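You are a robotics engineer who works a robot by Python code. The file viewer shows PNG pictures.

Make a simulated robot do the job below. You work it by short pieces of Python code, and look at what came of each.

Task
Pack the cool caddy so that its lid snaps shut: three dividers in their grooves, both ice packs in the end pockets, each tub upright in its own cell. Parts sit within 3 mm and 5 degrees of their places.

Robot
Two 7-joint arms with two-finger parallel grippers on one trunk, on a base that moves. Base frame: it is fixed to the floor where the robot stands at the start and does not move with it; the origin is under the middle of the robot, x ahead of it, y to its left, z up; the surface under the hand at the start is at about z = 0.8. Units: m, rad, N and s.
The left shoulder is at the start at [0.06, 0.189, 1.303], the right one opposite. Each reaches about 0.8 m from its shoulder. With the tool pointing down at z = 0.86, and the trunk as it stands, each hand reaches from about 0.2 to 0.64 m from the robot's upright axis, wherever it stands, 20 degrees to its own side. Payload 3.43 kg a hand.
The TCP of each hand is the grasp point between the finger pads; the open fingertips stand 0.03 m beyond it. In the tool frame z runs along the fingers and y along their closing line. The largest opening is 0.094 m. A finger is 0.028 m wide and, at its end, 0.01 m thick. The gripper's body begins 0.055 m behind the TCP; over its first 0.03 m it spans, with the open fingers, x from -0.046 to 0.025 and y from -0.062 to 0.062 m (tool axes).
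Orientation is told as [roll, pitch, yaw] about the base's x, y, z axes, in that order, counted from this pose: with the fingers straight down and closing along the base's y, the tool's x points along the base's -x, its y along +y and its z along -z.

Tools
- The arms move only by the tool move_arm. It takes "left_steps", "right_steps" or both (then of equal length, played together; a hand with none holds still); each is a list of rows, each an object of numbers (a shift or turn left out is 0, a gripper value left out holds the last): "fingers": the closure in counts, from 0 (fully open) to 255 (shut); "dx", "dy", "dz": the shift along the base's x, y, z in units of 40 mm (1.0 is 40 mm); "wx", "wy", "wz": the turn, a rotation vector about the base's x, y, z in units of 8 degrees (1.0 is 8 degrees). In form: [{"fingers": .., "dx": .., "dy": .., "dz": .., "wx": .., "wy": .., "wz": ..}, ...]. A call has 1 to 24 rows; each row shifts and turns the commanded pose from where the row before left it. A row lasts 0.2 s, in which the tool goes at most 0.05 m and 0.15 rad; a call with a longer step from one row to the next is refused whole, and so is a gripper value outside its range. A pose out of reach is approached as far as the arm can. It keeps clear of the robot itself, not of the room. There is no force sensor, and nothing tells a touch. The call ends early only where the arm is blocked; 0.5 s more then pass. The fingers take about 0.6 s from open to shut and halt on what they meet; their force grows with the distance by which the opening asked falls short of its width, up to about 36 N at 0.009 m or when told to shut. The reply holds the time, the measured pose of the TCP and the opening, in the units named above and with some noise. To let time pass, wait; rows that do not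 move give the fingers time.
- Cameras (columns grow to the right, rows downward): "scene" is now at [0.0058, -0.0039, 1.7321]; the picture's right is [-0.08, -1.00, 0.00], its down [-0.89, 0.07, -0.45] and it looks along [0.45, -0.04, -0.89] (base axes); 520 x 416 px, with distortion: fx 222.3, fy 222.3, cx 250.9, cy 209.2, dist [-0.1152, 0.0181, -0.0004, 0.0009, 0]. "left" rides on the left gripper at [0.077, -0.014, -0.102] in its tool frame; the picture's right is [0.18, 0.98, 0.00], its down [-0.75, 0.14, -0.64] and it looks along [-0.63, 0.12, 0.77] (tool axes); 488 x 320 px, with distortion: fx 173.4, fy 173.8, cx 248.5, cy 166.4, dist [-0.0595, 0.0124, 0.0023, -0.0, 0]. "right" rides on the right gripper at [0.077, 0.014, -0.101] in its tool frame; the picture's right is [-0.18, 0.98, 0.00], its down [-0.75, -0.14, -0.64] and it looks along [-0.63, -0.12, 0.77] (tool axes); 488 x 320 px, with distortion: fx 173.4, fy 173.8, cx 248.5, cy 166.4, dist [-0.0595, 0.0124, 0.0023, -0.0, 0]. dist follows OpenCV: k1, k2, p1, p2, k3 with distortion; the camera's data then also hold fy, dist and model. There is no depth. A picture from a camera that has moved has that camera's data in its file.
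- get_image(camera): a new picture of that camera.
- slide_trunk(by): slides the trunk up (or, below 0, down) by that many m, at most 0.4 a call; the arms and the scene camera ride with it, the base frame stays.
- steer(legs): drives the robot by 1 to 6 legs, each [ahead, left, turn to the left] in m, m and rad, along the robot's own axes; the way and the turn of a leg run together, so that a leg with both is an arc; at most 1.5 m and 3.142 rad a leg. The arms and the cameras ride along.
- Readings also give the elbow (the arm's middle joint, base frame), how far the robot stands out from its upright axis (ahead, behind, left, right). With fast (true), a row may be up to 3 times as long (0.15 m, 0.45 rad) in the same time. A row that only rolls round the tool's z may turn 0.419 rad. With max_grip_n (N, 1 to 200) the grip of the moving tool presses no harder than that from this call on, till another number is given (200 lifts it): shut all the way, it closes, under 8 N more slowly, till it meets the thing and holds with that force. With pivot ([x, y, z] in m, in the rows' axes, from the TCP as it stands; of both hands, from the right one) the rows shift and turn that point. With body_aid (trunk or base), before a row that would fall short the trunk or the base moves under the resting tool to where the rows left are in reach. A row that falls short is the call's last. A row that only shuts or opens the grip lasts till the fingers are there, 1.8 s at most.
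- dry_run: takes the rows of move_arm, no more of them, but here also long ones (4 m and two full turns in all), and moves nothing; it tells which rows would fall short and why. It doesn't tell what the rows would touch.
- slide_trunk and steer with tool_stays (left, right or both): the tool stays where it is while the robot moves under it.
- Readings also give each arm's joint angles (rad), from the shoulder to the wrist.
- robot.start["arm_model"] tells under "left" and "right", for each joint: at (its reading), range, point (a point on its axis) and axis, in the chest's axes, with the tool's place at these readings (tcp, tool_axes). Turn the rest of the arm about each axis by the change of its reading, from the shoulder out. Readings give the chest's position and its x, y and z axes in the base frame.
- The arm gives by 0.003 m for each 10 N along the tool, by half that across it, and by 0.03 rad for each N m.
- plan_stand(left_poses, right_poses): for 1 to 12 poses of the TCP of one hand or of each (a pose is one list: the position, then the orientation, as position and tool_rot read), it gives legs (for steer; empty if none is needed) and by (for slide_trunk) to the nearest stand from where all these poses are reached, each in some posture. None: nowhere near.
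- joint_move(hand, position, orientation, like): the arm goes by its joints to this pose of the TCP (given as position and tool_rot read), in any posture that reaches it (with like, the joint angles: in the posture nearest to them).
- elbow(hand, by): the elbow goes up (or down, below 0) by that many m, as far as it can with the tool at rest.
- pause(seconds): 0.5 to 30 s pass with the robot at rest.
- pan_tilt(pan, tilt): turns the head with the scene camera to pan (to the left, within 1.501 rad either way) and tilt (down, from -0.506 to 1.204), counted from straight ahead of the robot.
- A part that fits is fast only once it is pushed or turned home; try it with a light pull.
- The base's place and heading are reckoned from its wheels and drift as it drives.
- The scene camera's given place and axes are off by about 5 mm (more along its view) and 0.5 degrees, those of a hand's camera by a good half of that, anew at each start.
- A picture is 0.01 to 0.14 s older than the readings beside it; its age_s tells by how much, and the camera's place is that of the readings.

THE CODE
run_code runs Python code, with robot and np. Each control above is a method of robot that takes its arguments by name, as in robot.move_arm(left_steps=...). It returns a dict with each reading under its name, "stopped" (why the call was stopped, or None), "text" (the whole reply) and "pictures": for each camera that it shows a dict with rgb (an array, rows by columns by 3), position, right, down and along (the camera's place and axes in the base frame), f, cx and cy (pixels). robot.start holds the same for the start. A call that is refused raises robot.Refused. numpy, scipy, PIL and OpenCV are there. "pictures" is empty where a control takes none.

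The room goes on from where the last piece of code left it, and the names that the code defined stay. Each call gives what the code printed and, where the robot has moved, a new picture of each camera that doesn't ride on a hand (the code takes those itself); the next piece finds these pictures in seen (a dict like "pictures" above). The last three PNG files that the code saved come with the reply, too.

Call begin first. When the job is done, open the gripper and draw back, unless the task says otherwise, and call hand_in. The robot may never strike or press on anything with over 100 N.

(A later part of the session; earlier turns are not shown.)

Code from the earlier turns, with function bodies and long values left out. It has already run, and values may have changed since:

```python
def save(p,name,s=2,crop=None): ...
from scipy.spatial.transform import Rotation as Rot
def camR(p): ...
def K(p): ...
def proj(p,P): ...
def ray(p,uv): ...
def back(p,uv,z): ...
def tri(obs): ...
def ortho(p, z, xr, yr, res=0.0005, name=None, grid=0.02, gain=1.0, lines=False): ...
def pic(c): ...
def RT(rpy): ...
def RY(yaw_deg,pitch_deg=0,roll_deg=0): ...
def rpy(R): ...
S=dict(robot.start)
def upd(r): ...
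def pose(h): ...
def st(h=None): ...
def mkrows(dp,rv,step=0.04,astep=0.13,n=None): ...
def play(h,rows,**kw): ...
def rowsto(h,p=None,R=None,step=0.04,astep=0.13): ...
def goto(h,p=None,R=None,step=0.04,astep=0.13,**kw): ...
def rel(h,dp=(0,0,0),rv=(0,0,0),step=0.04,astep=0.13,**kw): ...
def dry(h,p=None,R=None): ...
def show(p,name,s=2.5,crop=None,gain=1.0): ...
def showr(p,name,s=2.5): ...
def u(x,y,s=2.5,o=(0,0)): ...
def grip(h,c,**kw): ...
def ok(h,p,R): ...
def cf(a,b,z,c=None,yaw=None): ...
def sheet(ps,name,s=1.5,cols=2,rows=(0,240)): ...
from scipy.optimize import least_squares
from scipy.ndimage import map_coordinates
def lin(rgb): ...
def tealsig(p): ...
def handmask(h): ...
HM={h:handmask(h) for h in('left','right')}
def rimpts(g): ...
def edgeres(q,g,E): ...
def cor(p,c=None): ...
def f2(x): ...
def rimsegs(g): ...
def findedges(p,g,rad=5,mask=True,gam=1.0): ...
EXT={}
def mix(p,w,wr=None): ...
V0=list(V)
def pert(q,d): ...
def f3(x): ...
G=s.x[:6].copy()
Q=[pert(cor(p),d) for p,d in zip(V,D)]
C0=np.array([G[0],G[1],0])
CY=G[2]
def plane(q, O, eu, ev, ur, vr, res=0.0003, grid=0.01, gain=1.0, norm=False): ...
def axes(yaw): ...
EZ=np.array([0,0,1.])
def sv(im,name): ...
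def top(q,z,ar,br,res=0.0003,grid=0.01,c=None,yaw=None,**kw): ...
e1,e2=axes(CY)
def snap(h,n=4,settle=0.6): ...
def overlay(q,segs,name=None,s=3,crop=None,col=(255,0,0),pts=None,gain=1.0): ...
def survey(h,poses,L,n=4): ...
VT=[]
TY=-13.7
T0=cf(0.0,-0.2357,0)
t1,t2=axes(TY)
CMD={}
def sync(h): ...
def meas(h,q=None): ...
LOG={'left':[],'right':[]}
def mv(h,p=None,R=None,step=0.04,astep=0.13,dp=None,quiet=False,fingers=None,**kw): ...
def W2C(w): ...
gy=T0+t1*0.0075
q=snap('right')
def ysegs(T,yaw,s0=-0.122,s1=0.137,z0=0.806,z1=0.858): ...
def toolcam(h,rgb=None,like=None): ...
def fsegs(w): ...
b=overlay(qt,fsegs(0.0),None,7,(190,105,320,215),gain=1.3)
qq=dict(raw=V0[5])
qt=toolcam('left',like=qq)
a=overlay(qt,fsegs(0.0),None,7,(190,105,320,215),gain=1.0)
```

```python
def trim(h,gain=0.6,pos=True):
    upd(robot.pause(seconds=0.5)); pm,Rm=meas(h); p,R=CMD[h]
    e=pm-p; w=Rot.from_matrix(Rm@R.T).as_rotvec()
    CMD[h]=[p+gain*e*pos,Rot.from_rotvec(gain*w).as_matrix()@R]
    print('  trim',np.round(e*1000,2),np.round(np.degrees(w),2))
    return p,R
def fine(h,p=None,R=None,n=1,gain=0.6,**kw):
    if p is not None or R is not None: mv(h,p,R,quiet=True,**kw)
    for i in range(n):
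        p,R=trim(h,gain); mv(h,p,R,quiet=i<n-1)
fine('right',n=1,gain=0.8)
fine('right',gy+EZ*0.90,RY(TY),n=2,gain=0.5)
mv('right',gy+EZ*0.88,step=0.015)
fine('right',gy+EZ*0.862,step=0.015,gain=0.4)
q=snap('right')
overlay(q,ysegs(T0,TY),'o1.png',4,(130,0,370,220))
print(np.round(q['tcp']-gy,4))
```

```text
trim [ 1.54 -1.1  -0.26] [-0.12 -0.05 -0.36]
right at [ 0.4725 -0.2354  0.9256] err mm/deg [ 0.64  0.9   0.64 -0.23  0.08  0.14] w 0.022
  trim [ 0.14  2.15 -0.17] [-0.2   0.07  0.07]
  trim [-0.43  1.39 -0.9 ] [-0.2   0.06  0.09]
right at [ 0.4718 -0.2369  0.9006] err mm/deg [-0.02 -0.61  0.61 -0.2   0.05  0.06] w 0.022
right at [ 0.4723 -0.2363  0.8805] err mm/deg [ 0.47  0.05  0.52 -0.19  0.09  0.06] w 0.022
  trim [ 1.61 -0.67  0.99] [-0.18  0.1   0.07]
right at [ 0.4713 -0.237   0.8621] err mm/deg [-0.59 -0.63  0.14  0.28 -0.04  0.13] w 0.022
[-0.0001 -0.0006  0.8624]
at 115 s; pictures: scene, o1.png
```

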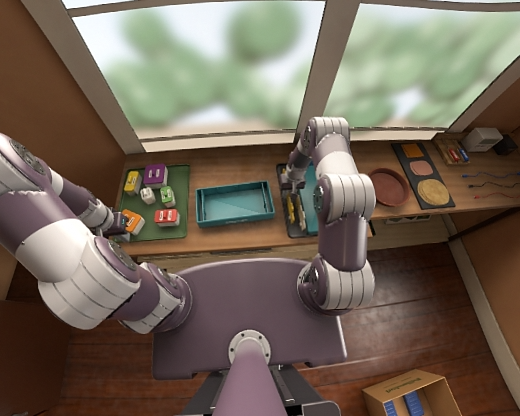

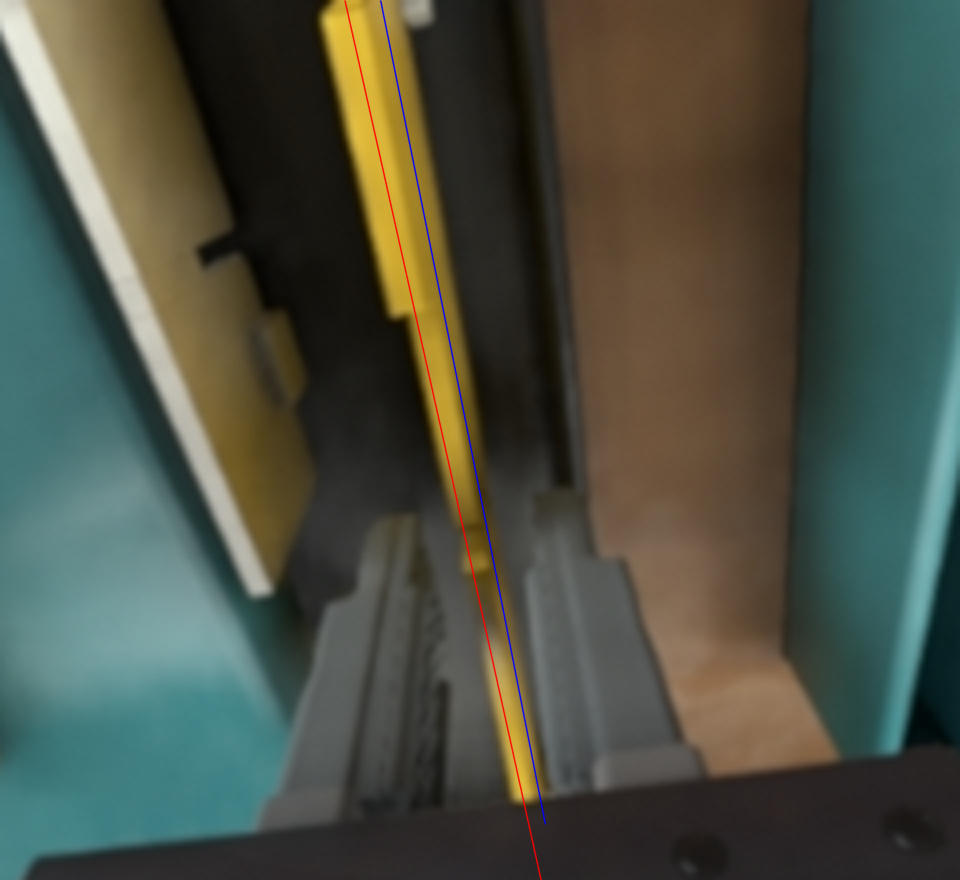

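```python
def tooltop(q,zt,ar=(-0.09,0.05),br=(-0.03,0.03),res=0.0002,grid=0.005,**kw):
    # a = forward (-x tool), b = +y tool, plane at tool z = zt
    qt=toolcam(q['hand'],like=q); qt['rgb']=q['rgb']
    return plane(qt,[0,0,zt],[0,1,0],[-1,0,0],(br[1],br[0]),ar,res,grid,**kw)
sv(np.hstack([tooltop(q,0.004,gain=1.3),tooltop(q,-0.014,gain=1.3),tooltop(q,0.056,gain=1.3)]),'o1.png')
```

```text
at 115 s; pictures: o1.png
```

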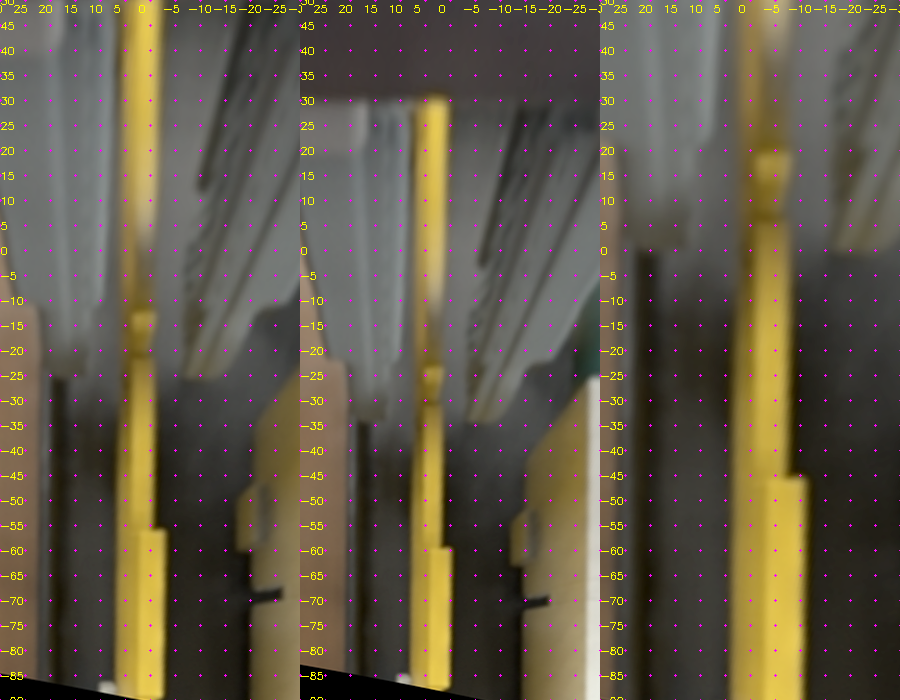

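```python
mv('right',dp=t2*0.001)
grip('right',W2C(0.010)); print(S['right_gripper_width'])
grip('right',255); print(S['right_gripper_width'])
q0=snap('right'); print(meas('right',q0)[0]-gy)
mv('right',dp=[0,0,0.02],step=0.01)
mv('right',dp=[0,0,0.07],step=0.025)
q=snap('right')
sv(np.hstack([tooltop(q0,0.004,gain=1.3),tooltop(q,0.004,gain=1.3),tooltop(q,-0.014,gain=1.3)]),'o1.png'); show(q,'r.png',2)
```

```text
right at [ 0.4719 -0.2358  0.8618] err mm/deg [-0.19 -0.44 -0.25  0.31 -0.02  0.1 ] w 0.022
0.0099
0.003
[-0.00044688  0.00035979  0.86216034]
right at [ 0.4715 -0.2357  0.8815] err mm/deg [-0.57 -0.31 -0.51  0.23  0.01  0.13] w 0.003
right at [ 0.4705 -0.2344  0.9537] err mm/deg [-1.62  0.98  1.68  0.23  0.09  0.14] w 0.003
at 120 s; pictures: scene, o1.png, r.png
```

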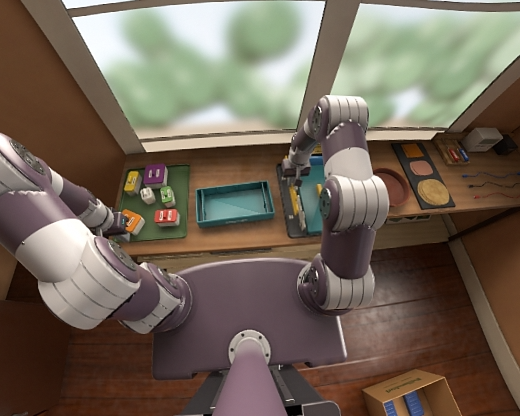

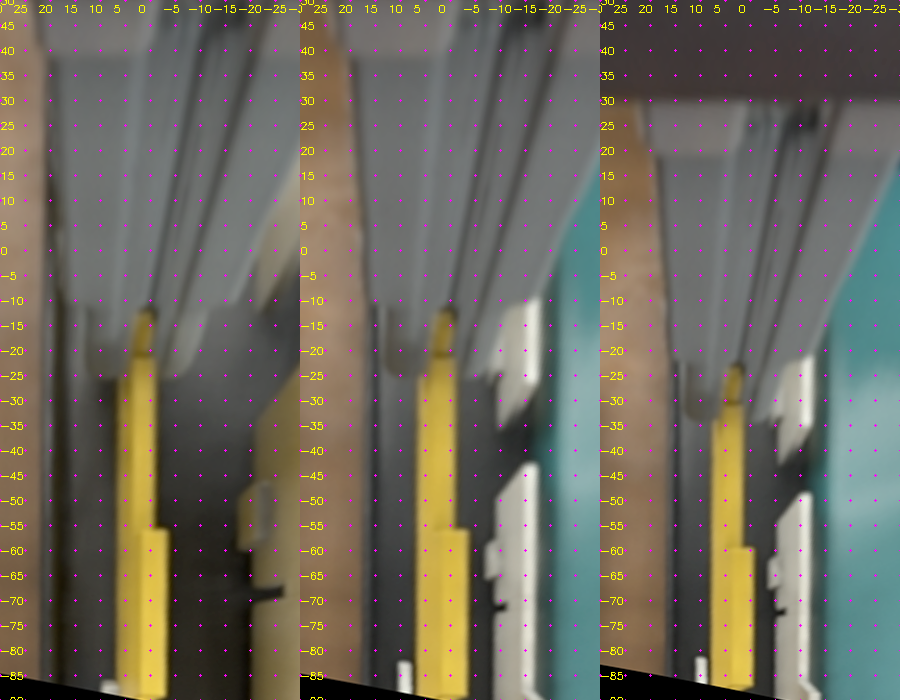

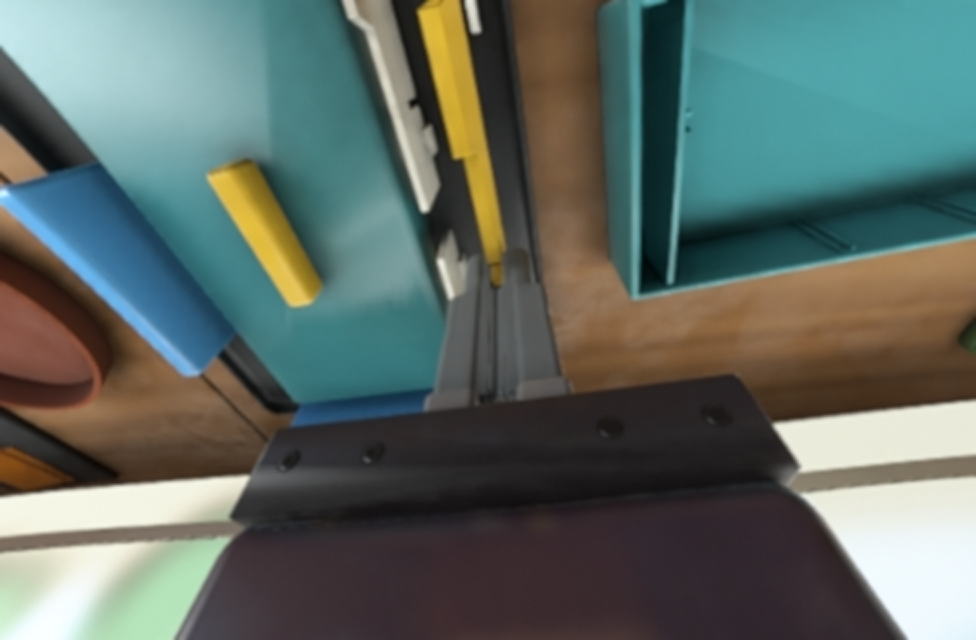

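```python
AL=-0.0227
mv('right',dp=[0,0,0.025])
mv('right',cf(AL,0,0.975),RY(CY+90),step=0.025,astep=0.11)
fine('right',cf(AL,0,0.93),n=1,step=0.02)
print(ok('left',cf(AL+0.065,0.17,0.93),RY(CY,10)))
mv('left',cf(AL+0.065,0.20,1.0),RY(CY,10))
mv('left',cf(AL+0.065,0.19,0.95),RY(CY,10))
ql=snap('left'); qr=snap('right'); st()
show(ql,'l.png');show(qr,'r.png')
```

```text
right at [ 0.4724 -0.2329  0.9776] err mm/deg [0.29 2.41 0.56 0.21 0.04 0.16] w 0.003
right at [0.4885 0.0032 0.9757] err mm/deg [ 1.29  2.07  0.7  -0.11  0.18  0.1 ] w 0.003
  trim [ 0.    1.35 -0.18] [-0.02  0.21  0.04]
right at [0.4872 0.0025 0.9298] err mm/deg [-0.    1.35 -0.18 -0.02  0.22  0.04] w 0.003
(True, 'every row is in reach')
left at [0.5894 0.1844 1.0007] err mm/deg [ 0.16 -0.68  0.74  0.03  0.1  -0.08] w 0.0
left at [0.5883 0.1761 0.9484] err mm/deg [ 0.97  0.87 -1.58  0.03  0.12 -0.1 ] w 0.0
left [0.5882 0.1762 0.9482] [  0.    10.14 -11.06] w 0.0 q [0.054, 0.862, 0.429, 1.211, 0.002, 0.812, -0.005]
right [0.4863 0.0023 0.9305] [ 0.17  0.06 79.13] w 0.003 q [-0.499, 0.852, 0.365, 1.456, 0.002, 0.471, -1.124]
base [0.0506, 0.0888, -0.243] chest [0.0558, 0.0892, 1.2343] t 130.8 stopped None
at 131 s; pictures: scene, l.png, r.png
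```

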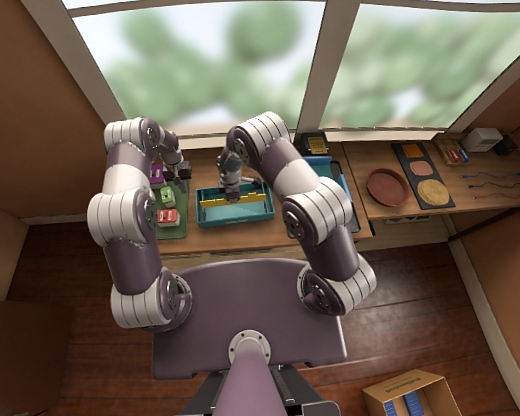

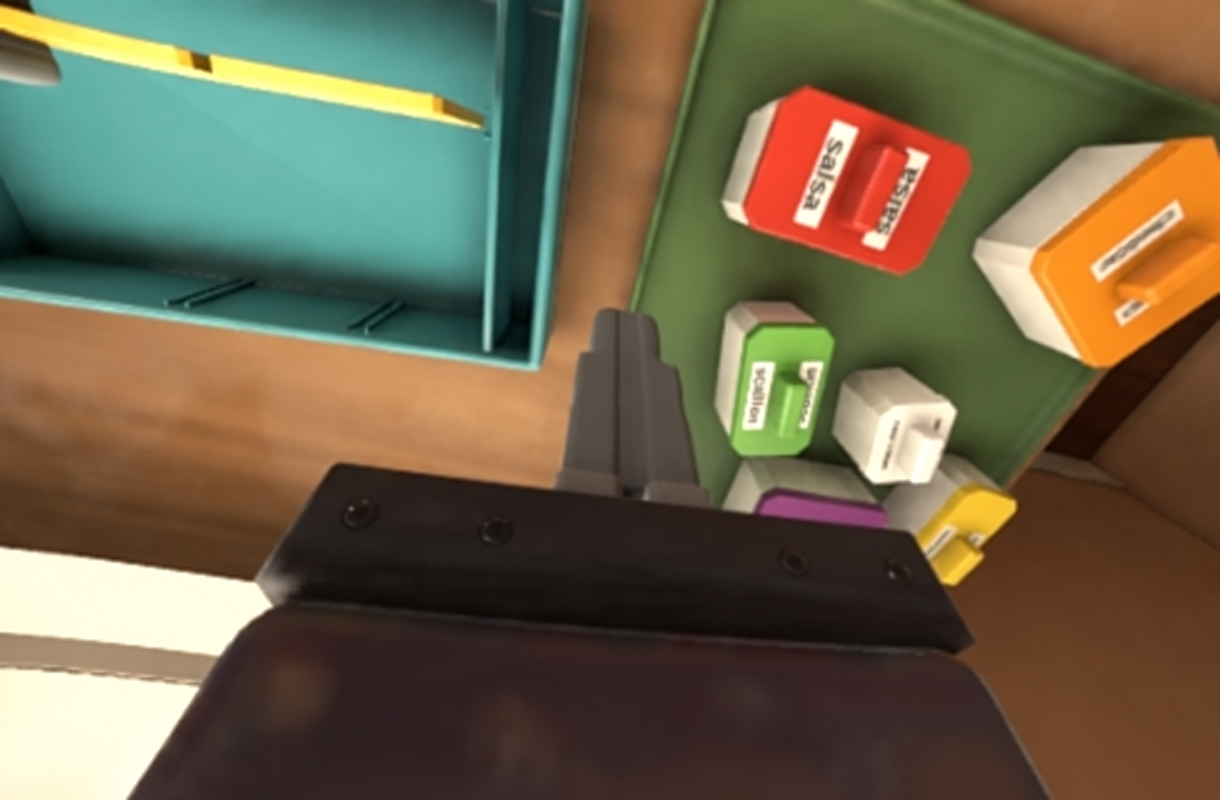

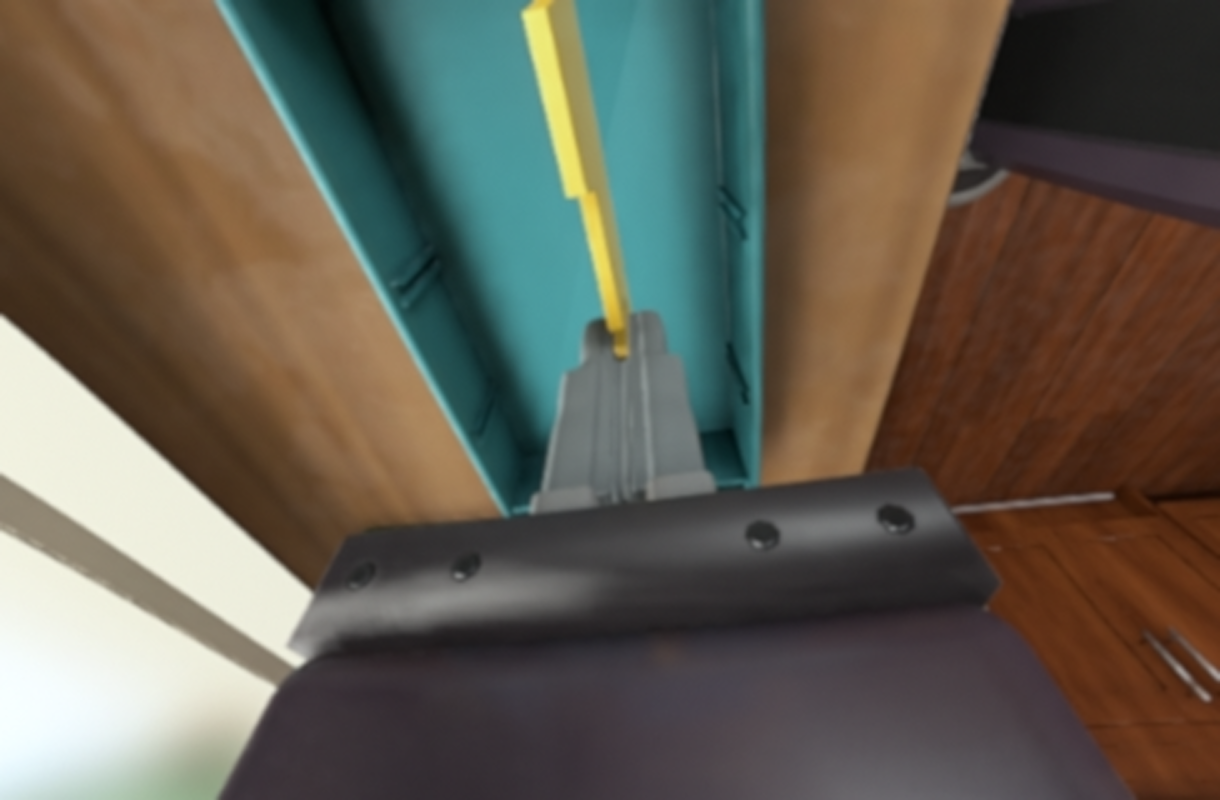

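```python
mv('left',cf(AL+0.06,0.14,0.94),RY(CY,10),step=0.02)
mv('right',cf(AL,0,0.915),step=0.01)
def refine(q,g=None,mask=True,verbose=True,rads=(4,2),sp=.0008,sr=.0015):
    g=G if g is None else g; q2=q; 
    for rad in rads:
        E=findedges2(q2,g,rad,mask)
        s=least_squares(lambda d:np.r_[edgeres(pert(q,d),g,E)/0.4,d/np.array([sp]*3+[sr]*3)],np.zeros(6),x_scale=.001,loss='soft_l1')
        q2=pert(q,s.x)
    if verbose: print('refine',np.bincount([e[0] for e in E],minlength=4),np.round(s.x*1000,2),np.round(np.std(s.fun[:-6])*0.4,2))
    return q2
def findedges2(q,g,rad=5,mask=True):
    im=q['rgb']/255.; out=[]
    for k,(m,d,n,l) in enumerate(rimpts(g)):
        if (q['position']-m)@n>-0.004: continue
        for s in np.arange(-l/2+0.01,l/2-0.009,0.008):
            X=m+d*s; a=proj(q,X); b=proj(q,X+d*0.002); o=proj(q,X+n*0.002)
            if not(8<a[0]<480 and 8<a[1]<312) or (mask is not False and (HM[q['hand']] if mask is True else mask)[int(a[1]),int(a[0])]): continue
            tt=(b-a)/np.linalg.norm(b-a); nn=np.array([-tt[1],tt[0]]); nn*=np.sign(nn@(o-a))
            ts=np.arange(-rad-3,rad+3.01,0.25)
            c=np.stack([np.mean([map_coordinates(im[...,ch],[a[1]+ts*nn[1]+j*tt[1],a[0]+ts*nn[0]+j*tt[0]],order=1) for j in(-1,0,1)],0) for ch in range(3)],1)
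            gr=np.gradient(c[:,1]-c[:,0]); i=np.argmin(gr[12:-12])+12
            T=c[i-12:i-8].mean(0);Wd=c[i+9:i+13].mean(0)
            if T[1]<1.25*T[0] or Wd[0]<1.15*Wd[1] or Wd[2]<0.25*Wd[0]: continue
            al=np.linalg.lstsq(np.stack([T,Wd],1),c[i-10:i+11].T,rcond=None)[0][1]
            out.append((k,a+nn*(ts[i+10]+0.125-al.sum()*0.25)))
    return out
ql=refine(snap('left')); qr=refine(snap('right'))
def cpos(P_): P_=np.asarray(P_); return np.round([(P_-C0)@axes(CY)[0],(P_-C0)@axes(CY)[1],P_[2]],4)
print(cpos(ql['position']),cpos(qr['position']))
sv(np.vstack([top(ql,z,(-0.05,0.0),(0.0,0.17),res=0.00015,grid=0.005) for z in (0.853,0.859,0.911)]),'o1.png')
show(ql,'l.png')
```

```text
left at [0.5729 0.1281 0.9395] err mm/deg [ 0.01  1.   -0.45  0.08  0.13 -0.05] w 0.0
right at [0.486  0.001  0.9146] err mm/deg [-1.21 -0.18 -0.36 -0.    0.16  0.09] w 0.003
refine [31  0 12  0] [ 0.29  0.07  0.16  0.11 -0.25 -0.14] 0.07
refine [26 22  0  0] [ 0.27 -0.05  0.1   0.19 -0.24 -0.47] 0.09
[-0.02    0.1264  1.053 ] [-0.0365 -0.0773  1.0167]
at 134 s; pictures: scene, o1.png, l.png
```

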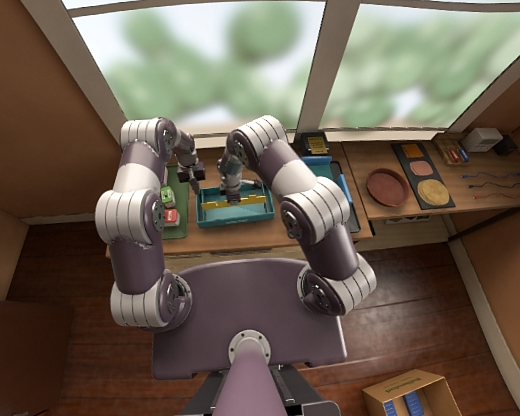

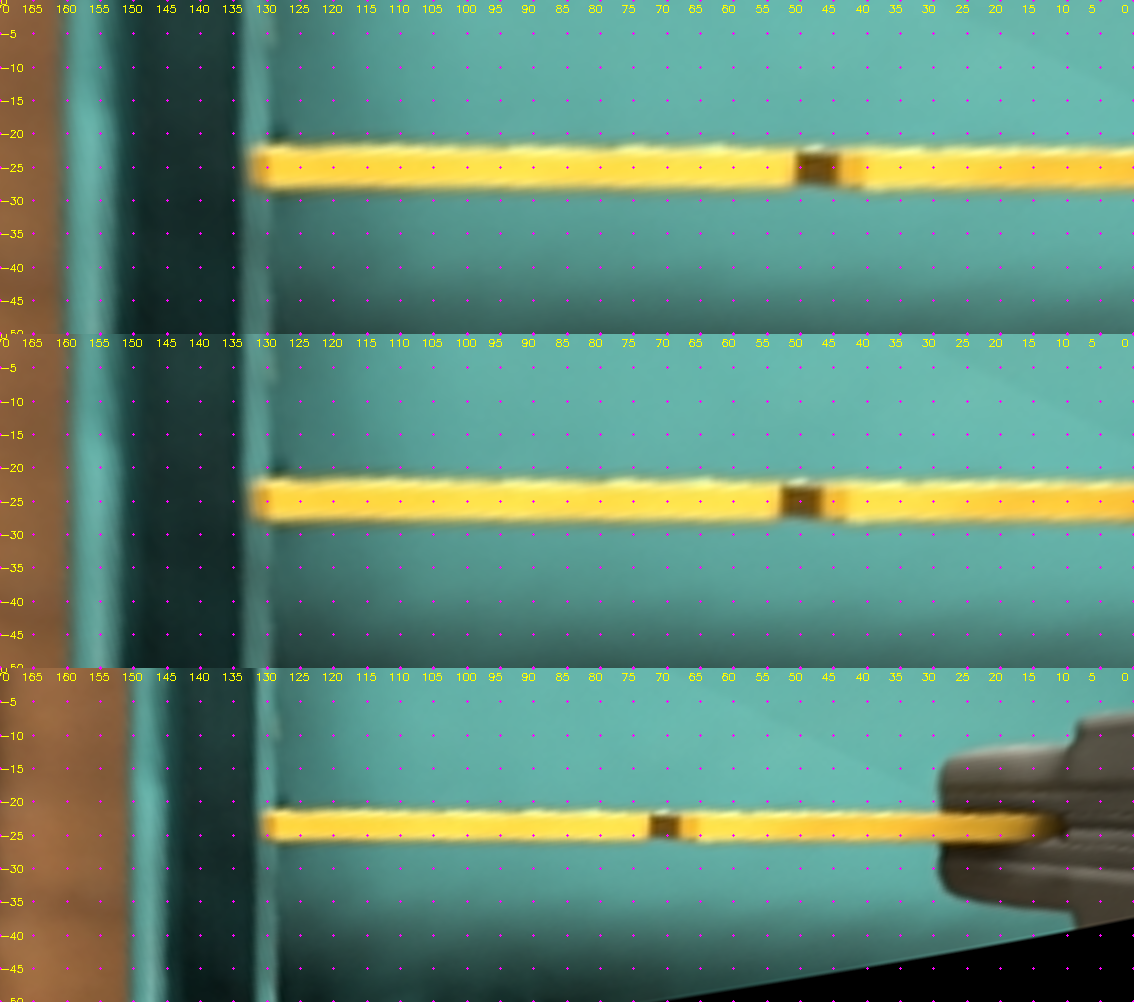

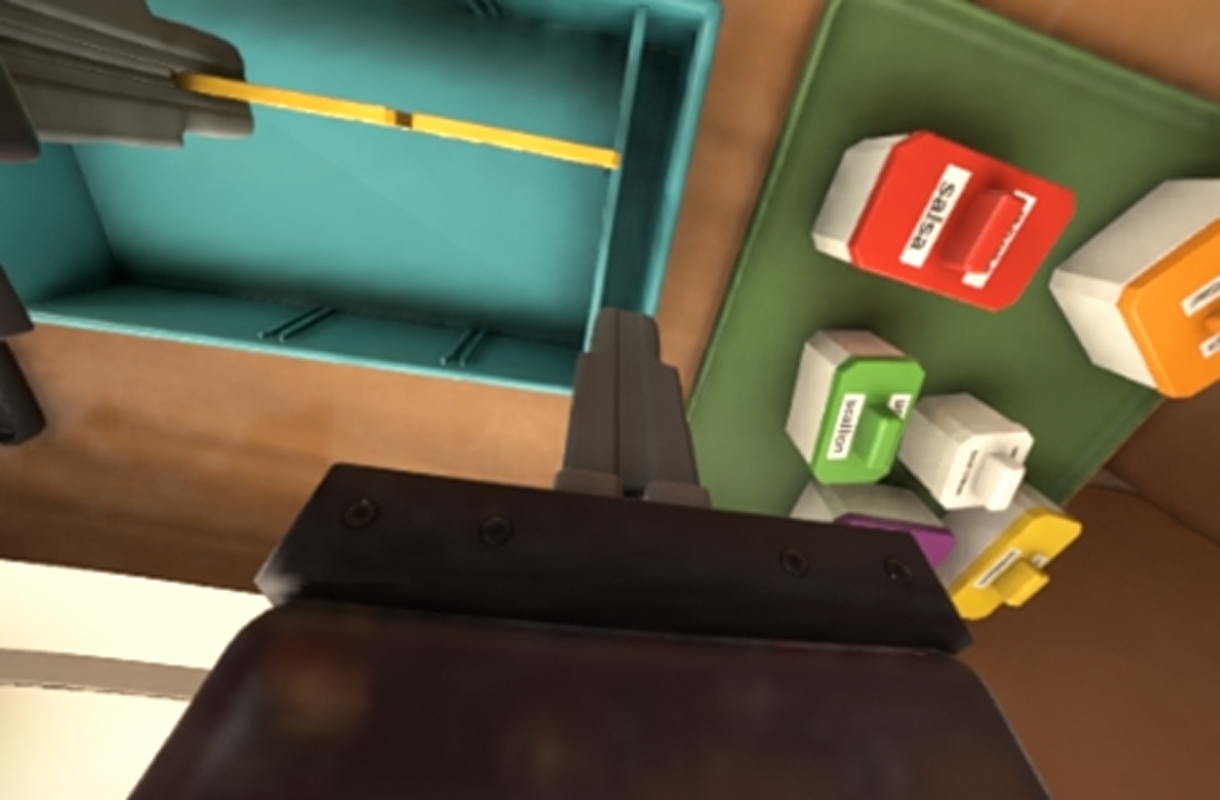

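```python
def tcp_from(q):
    qt=toolcam(q['hand'],like=q); R=camR(q).T@camR(qt); return q['position']-R@qt['position'],R
p_,R_=tcp_from(qr); print(cpos(p_),np.degrees(rpy(R_)))
mv('right',dp=-e2*0.002+e1*0.0007+EZ*0.002)
mv('right',dp=-EZ*0.003)
ql=refine(snap('left')); qr=refine(snap('right'));p_,R_=tcp_from(qr); print(cpos(p_),np.degrees(rpy(R_)))
sv(np.vstack([top(ql,z,(-0.04,-0.005),(0.05,0.165),res=0.0001,grid=0.005,gain=1.3) for z in (0.857,0.910)]),'o1.png')
```

```text
[-0.0235 -0.0003  0.915 ] [ 0.13768608  0.01732615 79.0639609 ]
right at [0.4871 0.0001 0.9169] err mm/deg [-0.45  1.02 -0.06  0.04  0.19  0.09] w 0.003
right at [ 0.4869 -0.0004  0.9143] err mm/deg [-0.69  0.54  0.26 -0.    0.16  0.09] w 0.003
refine [31  0 12  0] [ 0.29  0.05  0.15 -0.   -0.22  0.02] 0.07
refine [26 22  0  0] [-0.03  0.   -0.04  0.11  0.01 -0.08] 0.09
[-0.0227 -0.0006  0.9139] [ 0.19656494  0.01381176 79.0583029 ]
at 136 s; pictures: scene, o1.png
```

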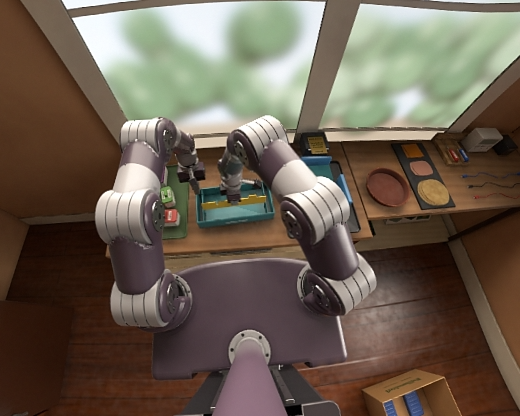

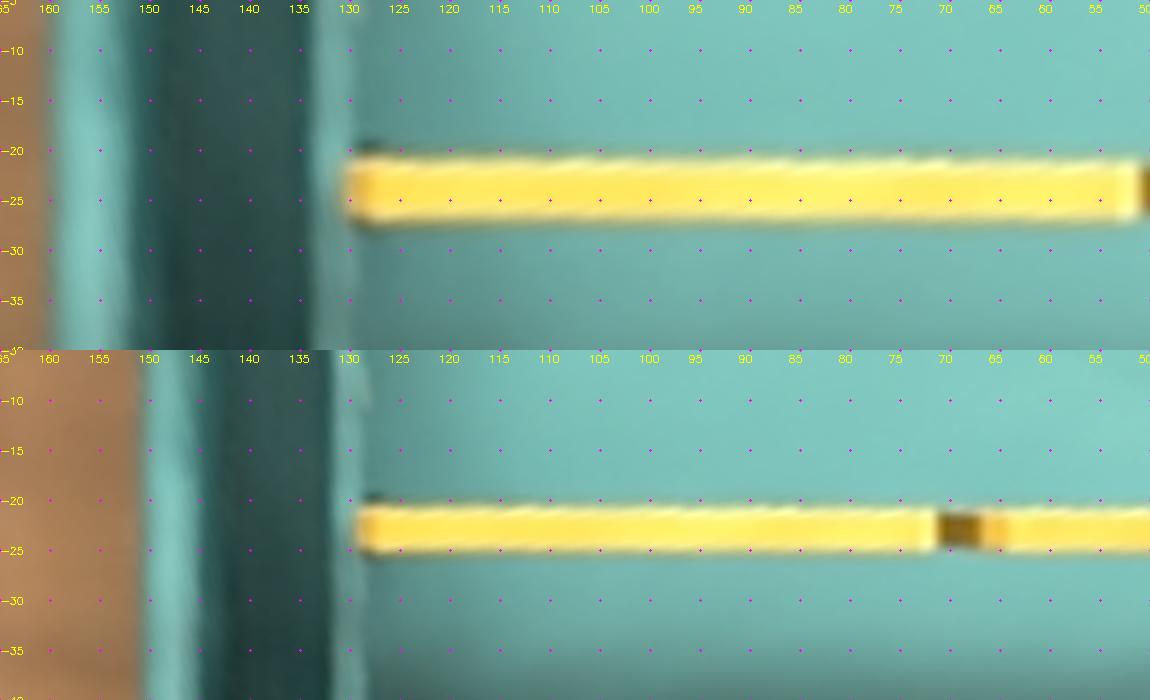

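```python
mv('right',dp=-e2*0.0008-EZ*0.004,step=0.004)
mv('right',dp=-EZ*0.008,step=0.003)
ql=refine(snap('left')); qr=refine(snap('right'));p_,R_=tcp_from(qr); print(cpos(p_),np.degrees(rpy(R_)))
sv(np.vstack([top(ql,z,(-0.04,-0.005),(0.05,0.165),res=0.0001,grid=0.005,gain=1.3) for z in (0.857,0.898)]),'o1.png')
sv(np.hstack([tooltop(q,0.004,gain=1.3),tooltop(qr,0.004,gain=1.3)]),'o2.png')
```

```text
right at [ 0.4869 -0.0011  0.9093] err mm/deg [-0.53  0.67 -0.66 -0.04  0.14 -0.08] w 0.003
right at [ 0.4878 -0.001   0.9035] err mm/deg [ 0.42  0.73  1.53 -0.82  0.31 -0.14] w 0.003
refine [28  0 12  0] [-0.1   0.2  -0.04  0.33  0.05 -0.31] 0.07
refine [24 20  0  0] [-0.6   0.09  0.48  0.22  0.18  2.16] 0.1
[-0.0225 -0.0019  0.904 ] [ 0.15913925  0.81879929 78.98731365]
at 139 s; pictures: scene, o1.png, o2.png
```

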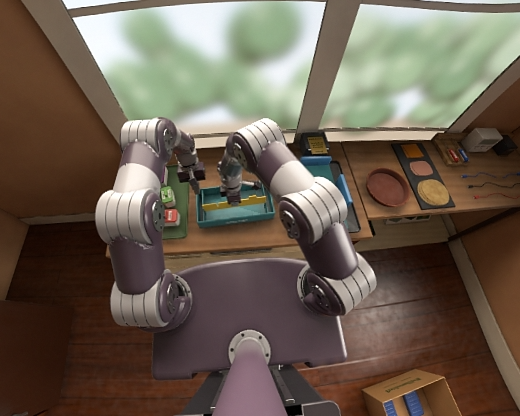

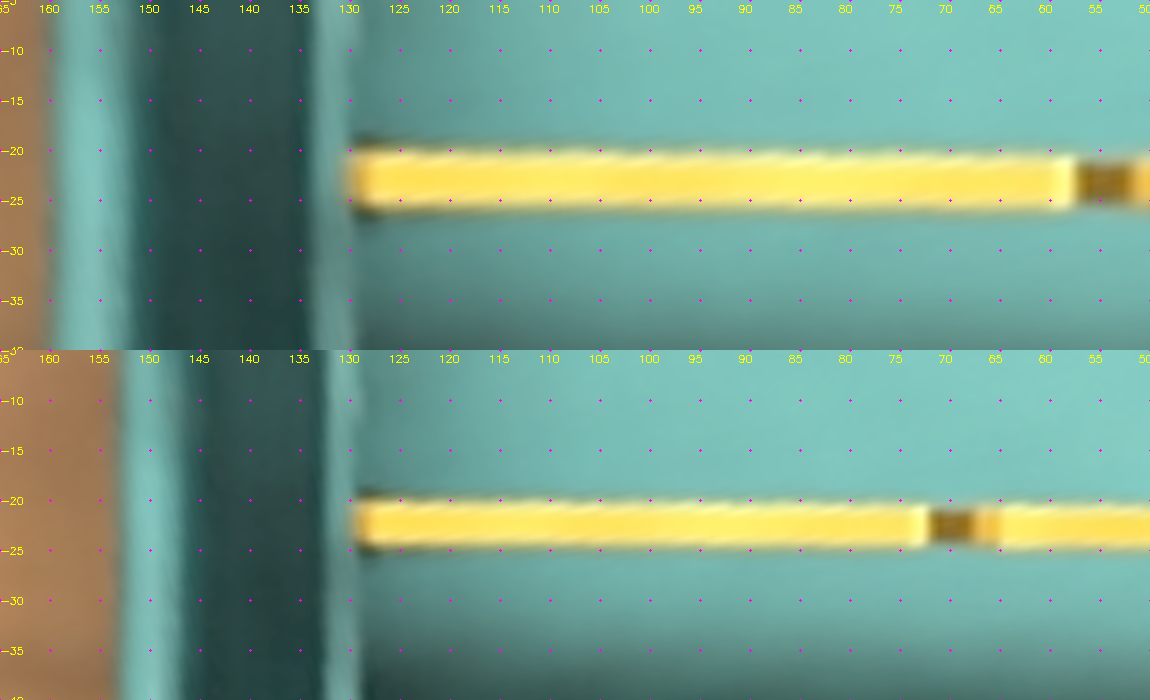

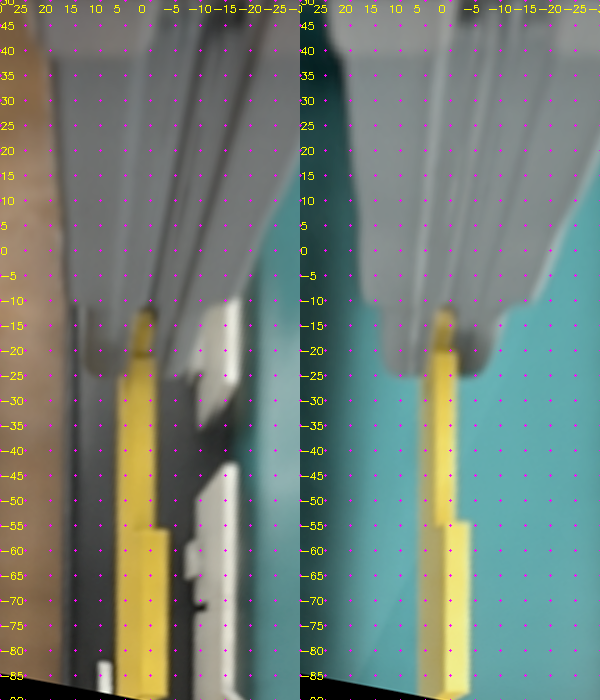

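```python
def err(h):
    pm,Rm=meas(h); p,R=CMD[h]; a,b=axes(CY); w=np.degrees(Rot.from_matrix(Rm@R.T).as_rotvec()); e=(pm-p)*1000
    print('  pos',cpos(pm),'err a,b,z',np.round([e@a,e@b,e[2]],2),'rot about a,b,z',np.round([w@a,w@b,w[2]],2),'w',S[h+'_gripper_width'])
def nudge(h,da=0,db=0,dz=0,step=0.003,R=None,wait=True):
    a,b=axes(CY); o=mv(h,dp=(a*da+b*db+EZ*dz)/1000,R=R,step=step,quiet=True)
    if wait: upd(robot.pause(seconds=0.5))
    err(h); return o
err('right')
nudge('right',dz=1.5)
nudge('right',db=1.0)
nudge('right',db=1.0)
ql=refine(snap('left')); qr=refine(snap('right'));p_,R_=tcp_from(qr); print(cpos(p_),np.degrees(rpy(R_)))
sv(np.vstack([top(ql,z,(-0.04,-0.005),(0.05,0.165),res=0.0001,grid=0.005,gain=1.3) for z in (0.857,0.898)]),'o1.png')
show(ql,'l.png')
```

```text
pos [-0.0217 -0.002   0.9035] err a,b,z [0.28 0.83 1.54] rot about a,b,z [-0.83  0.15 -0.14] w 0.003
  pos [-0.0219 -0.0017  0.9042] err a,b,z [0.12 1.1  0.73] rot about a,b,z [-0.49  0.4  -0.07] w 0.003
  pos [-0.0226 -0.0016  0.9039] err a,b,z [-0.6   0.19  0.37] rot about a,b,z [-0.53  0.18 -0.02] w 0.003
  pos [-0.0218 -0.0014  0.9042] err a,b,z [ 0.2  -0.57  0.73] rot about a,b,z [-0.04  0.11  0.05] w 0.003
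refine [28  0 12  0] [-0.2   0.27 -0.09  0.07  0.19  0.32] 0.06
refine [25 21  0  0] [-0.36  0.06 -0.72  0.34  0.3   1.27] 0.1
[-0.0223 -0.0012  0.9035] [ 0.13088162  0.03006855 79.12538296]
at 143 s; pictures: scene, o1.png, l.png
```

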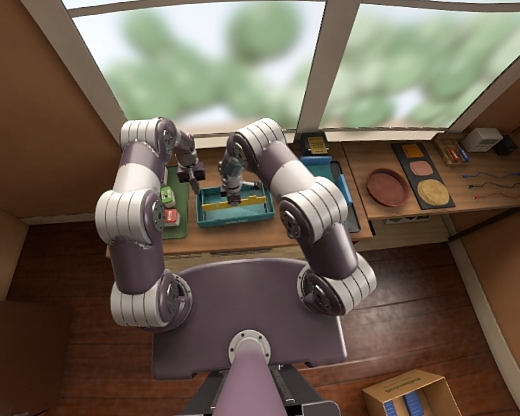

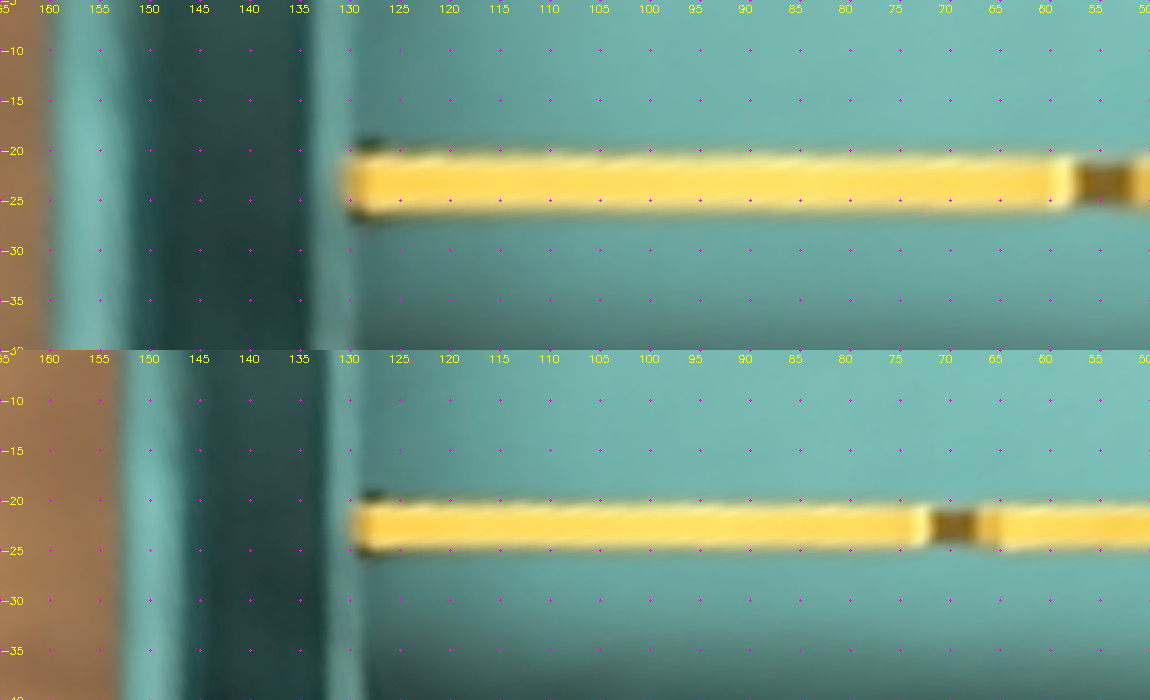

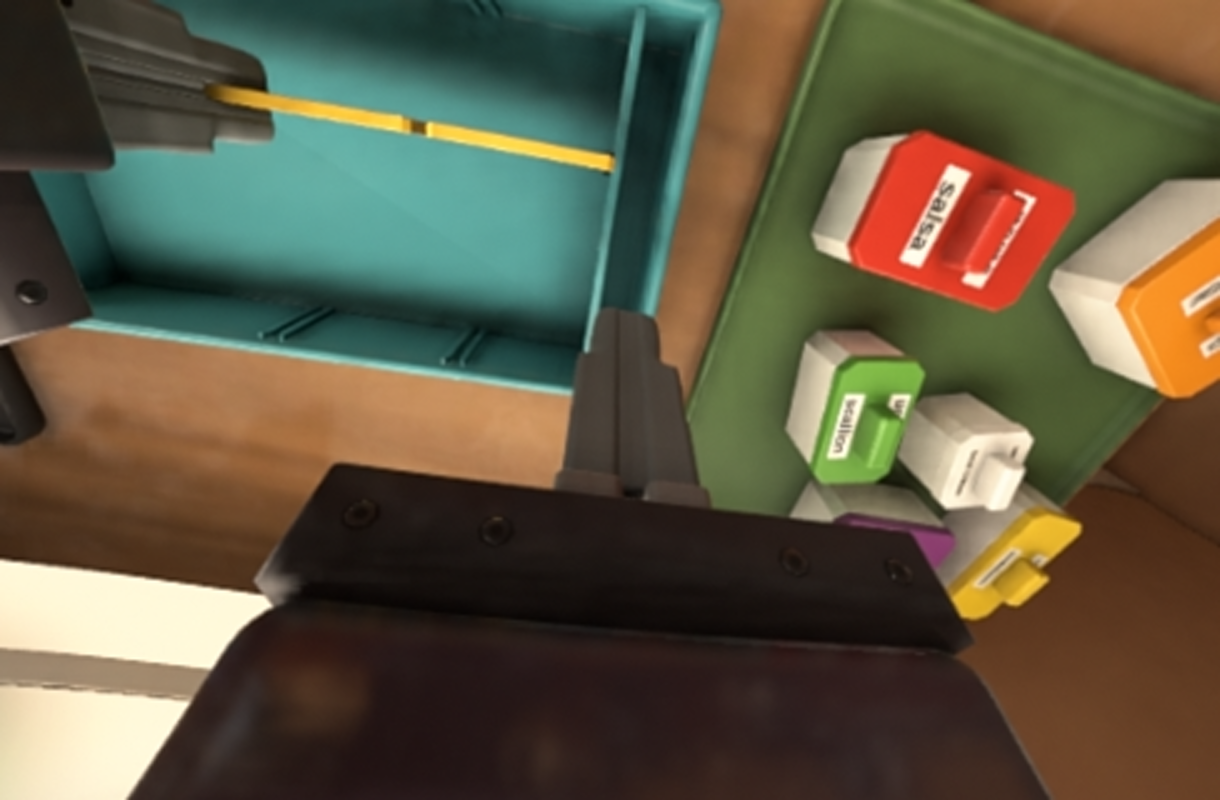

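```python
nudge('right',db=0.5,dz=-3)
nudge('right',dz=-4)
qr=refine(snap('right'))
sv(np.hstack([tooltop(q,0.004,gain=1.3),tooltop(qr,0.004,gain=1.3)]),'o2.png')
```

```text
pos [-0.0219 -0.0014  0.8999] err a,b,z [ 0.09 -1.13 -0.56] rot about a,b,z [-0.12  0.12 -0.01] w 0.003
  pos [-0.0223 -0.0009  0.896 ] err a,b,z [-0.32 -0.65 -0.54] rot about a,b,z [-0.09  0.12  0.07] w 0.003
refine [24 20  0  0] [-0.18  0.03  0.04  0.6  -0.    1.24] 0.12
at 147 s; pictures: scene, o2.png
```

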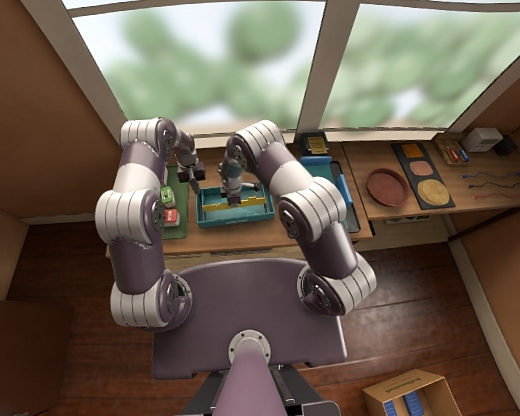

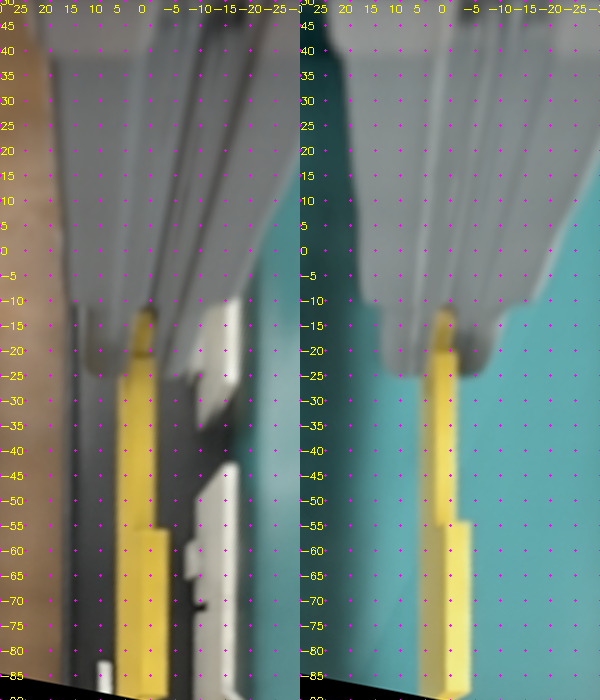

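```python
def errv(h):
    pm,Rm=meas(h); p,R=CMD[h]; return (pm-p)*1000,np.degrees(Rot.from_matrix(Rm@R.T).as_rotvec())
def descend(h,zt,dz=5,ez=2.2,er=0.7):
    while CMD[h][0][2]>zt+1e-5:
        d=min(dz,(CMD[h][0][2]-zt)*1000)
        if not nudge(h,dz=-d,step=max(0.002,d/2000)): return False
        e,w=errv(h)
        if e[2]>ez or np.linalg.norm(w[:2])>er: print('contact'); return False
    return True
if descend('right',0.868,7): descend('right',0.856,2,ez=3.5,er=1.0)
ql=refine(snap('left')); qr=refine(snap('right'))
show(ql,'l.png');sv(np.hstack([tooltop(q,0.004,gain=1.3),tooltop(qr,0.004,gain=1.3)]),'o2.png')
```

```text
pos [-0.0229 -0.0013  0.8905] err a,b,z [-0.91 -1.01  0.96] rot about a,b,z [-0.05  0.11  0.12] w 0.003
  pos [-0.0225 -0.0013  0.8831] err a,b,z [-0.48 -0.99  0.56] rot about a,b,z [-0.08  0.14  0.05] w 0.003
  pos [-0.0219 -0.0013  0.8769] err a,b,z [ 0.15 -0.96  1.4 ] rot about a,b,z [ 0.08  0.12 -0.01] w 0.003
  pos [-0.0224 -0.002   0.8686] err a,b,z [-0.39 -1.73  0.14] rot about a,b,z [0.13 0.19 0.07] w 0.003
  pos [-0.0224 -0.002   0.8686] err a,b,z [-0.39 -1.74  0.63] rot about a,b,z [0.13 0.19 0.07] w 0.003
  pos [-0.0228 -0.0015  0.8666] err a,b,z [-0.84 -1.22  0.55] rot about a,b,z [0.09 0.15 0.06] w 0.003
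  pos [-0.0219 -0.0015  0.8655] err a,b,z [ 0.05 -1.18  1.49] rot about a,b,z [0.58 0.19 0.16] w 0.003
  pos [-0.022  -0.0014  0.8638] err a,b,z [-0.02 -1.08  1.79] rot about a,b,z [0.86 0.15 0.06] w 0.003
  pos [-0.023  -0.0019  0.8627] err a,b,z [-0.98 -1.64  2.67] rot about a,b,z [0.74 0.19 0.08] w 0.003
  pos [-0.0228 -0.0013  0.8624] err a,b,z [-0.77 -1.02  4.37] rot about a,b,z [0.63 0.05 0.09] w 0.003
contact
refine [28  0 12  0] [ 0.08  0.35  0.07  0.29 -0.08 -0.07] 0.06
refine [18 15  0  0] [-0.19  0.04  0.15  0.54 -0.03  0.53] 0.08
at 160 s; pictures: scene, l.png, o2.png
```

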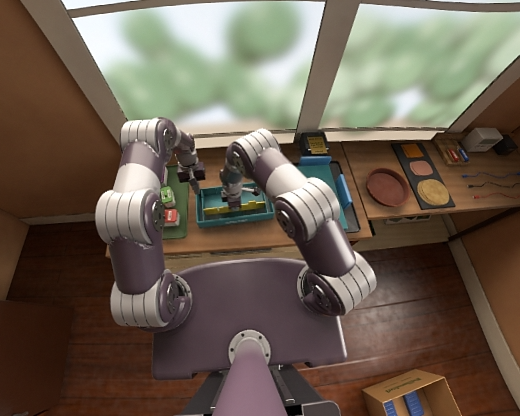

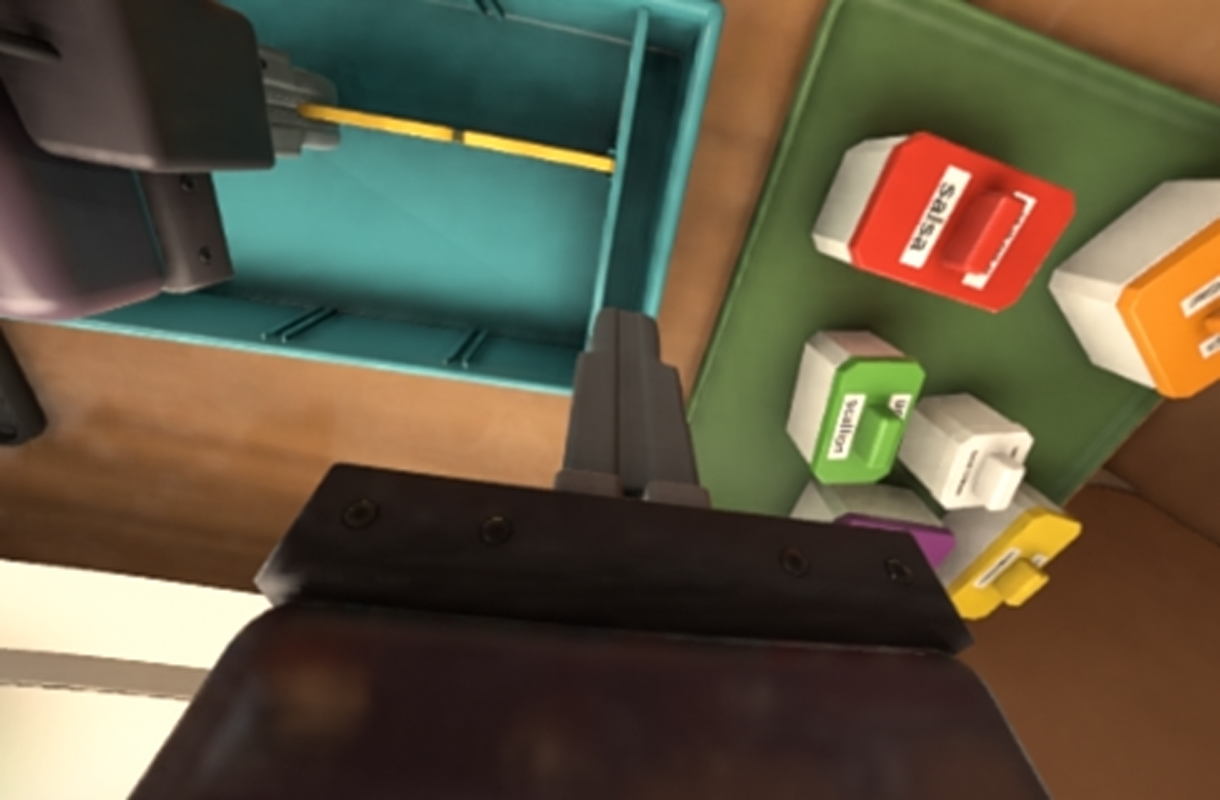

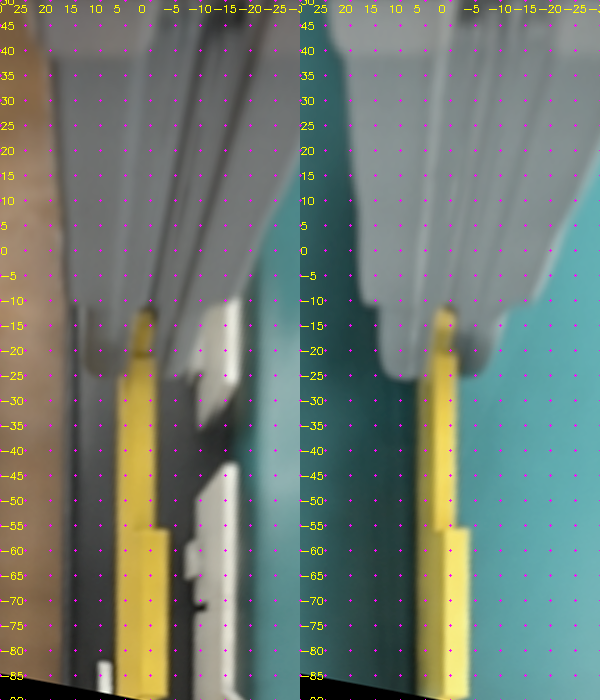

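```python
nudge('right',dz=3)
grip('right',W2C(0.022))
mv('right',dp=[0,0,0.06],step=0.02)
mv('right',cf(-0.03,-0.05,0.98),RY(CY+45))
mv('right',T0-t2*0.038+t1*0.02+EZ*0.98,RY(TY))
grip('left',W2C(0.0))
VC=[]
mv('left',cf(0.045,0.03,0.96),RY(CY,10));VC.append(snap('left'))
mv('left',cf(0.0,0.0,0.97),RY(CY,14));VC.append(snap('left'))
mv('left',cf(0.03,-0.06,0.95),RY(CY,6));VC.append(snap('left'))
sheet(VC,'sh.png',1.7)
```

```text
pos [-0.0226 -0.0016  0.8625] err a,b,z [-0.6  -1.29  1.53] rot about a,b,z [0.22 0.23 0.08] w 0.003
right at [0.4878 0.     0.9218] err mm/deg [-0.08 -0.71  0.82  0.24  0.12  0.07] w 0.0222
right at [ 0.4702 -0.0481  0.9788] err mm/deg [-0.33 -1.57 -1.23  0.16 -0.23 -0.35] w 0.0222
right at [ 0.4703 -0.2756  0.9795] err mm/deg [-4.73  0.62 -0.47  0.02 -0.11 -0.26] w 0.0222
left at [0.5576 0.0175 0.9581] err mm/deg [-1.85 -0.2  -1.86  0.28  0.11 -0.18] w 0.0
left at [ 0.5063 -0.0033  0.9666] err mm/deg [-3.21 -0.12 -3.36  0.35 -0.11 -0.14] w 0.0
left at [ 0.5257 -0.0669  0.9485] err mm/deg [-1.83  0.88 -1.52  0.21  0.23 -0.23] w 0.0
at 172 s; pictures: scene, sh.png
```

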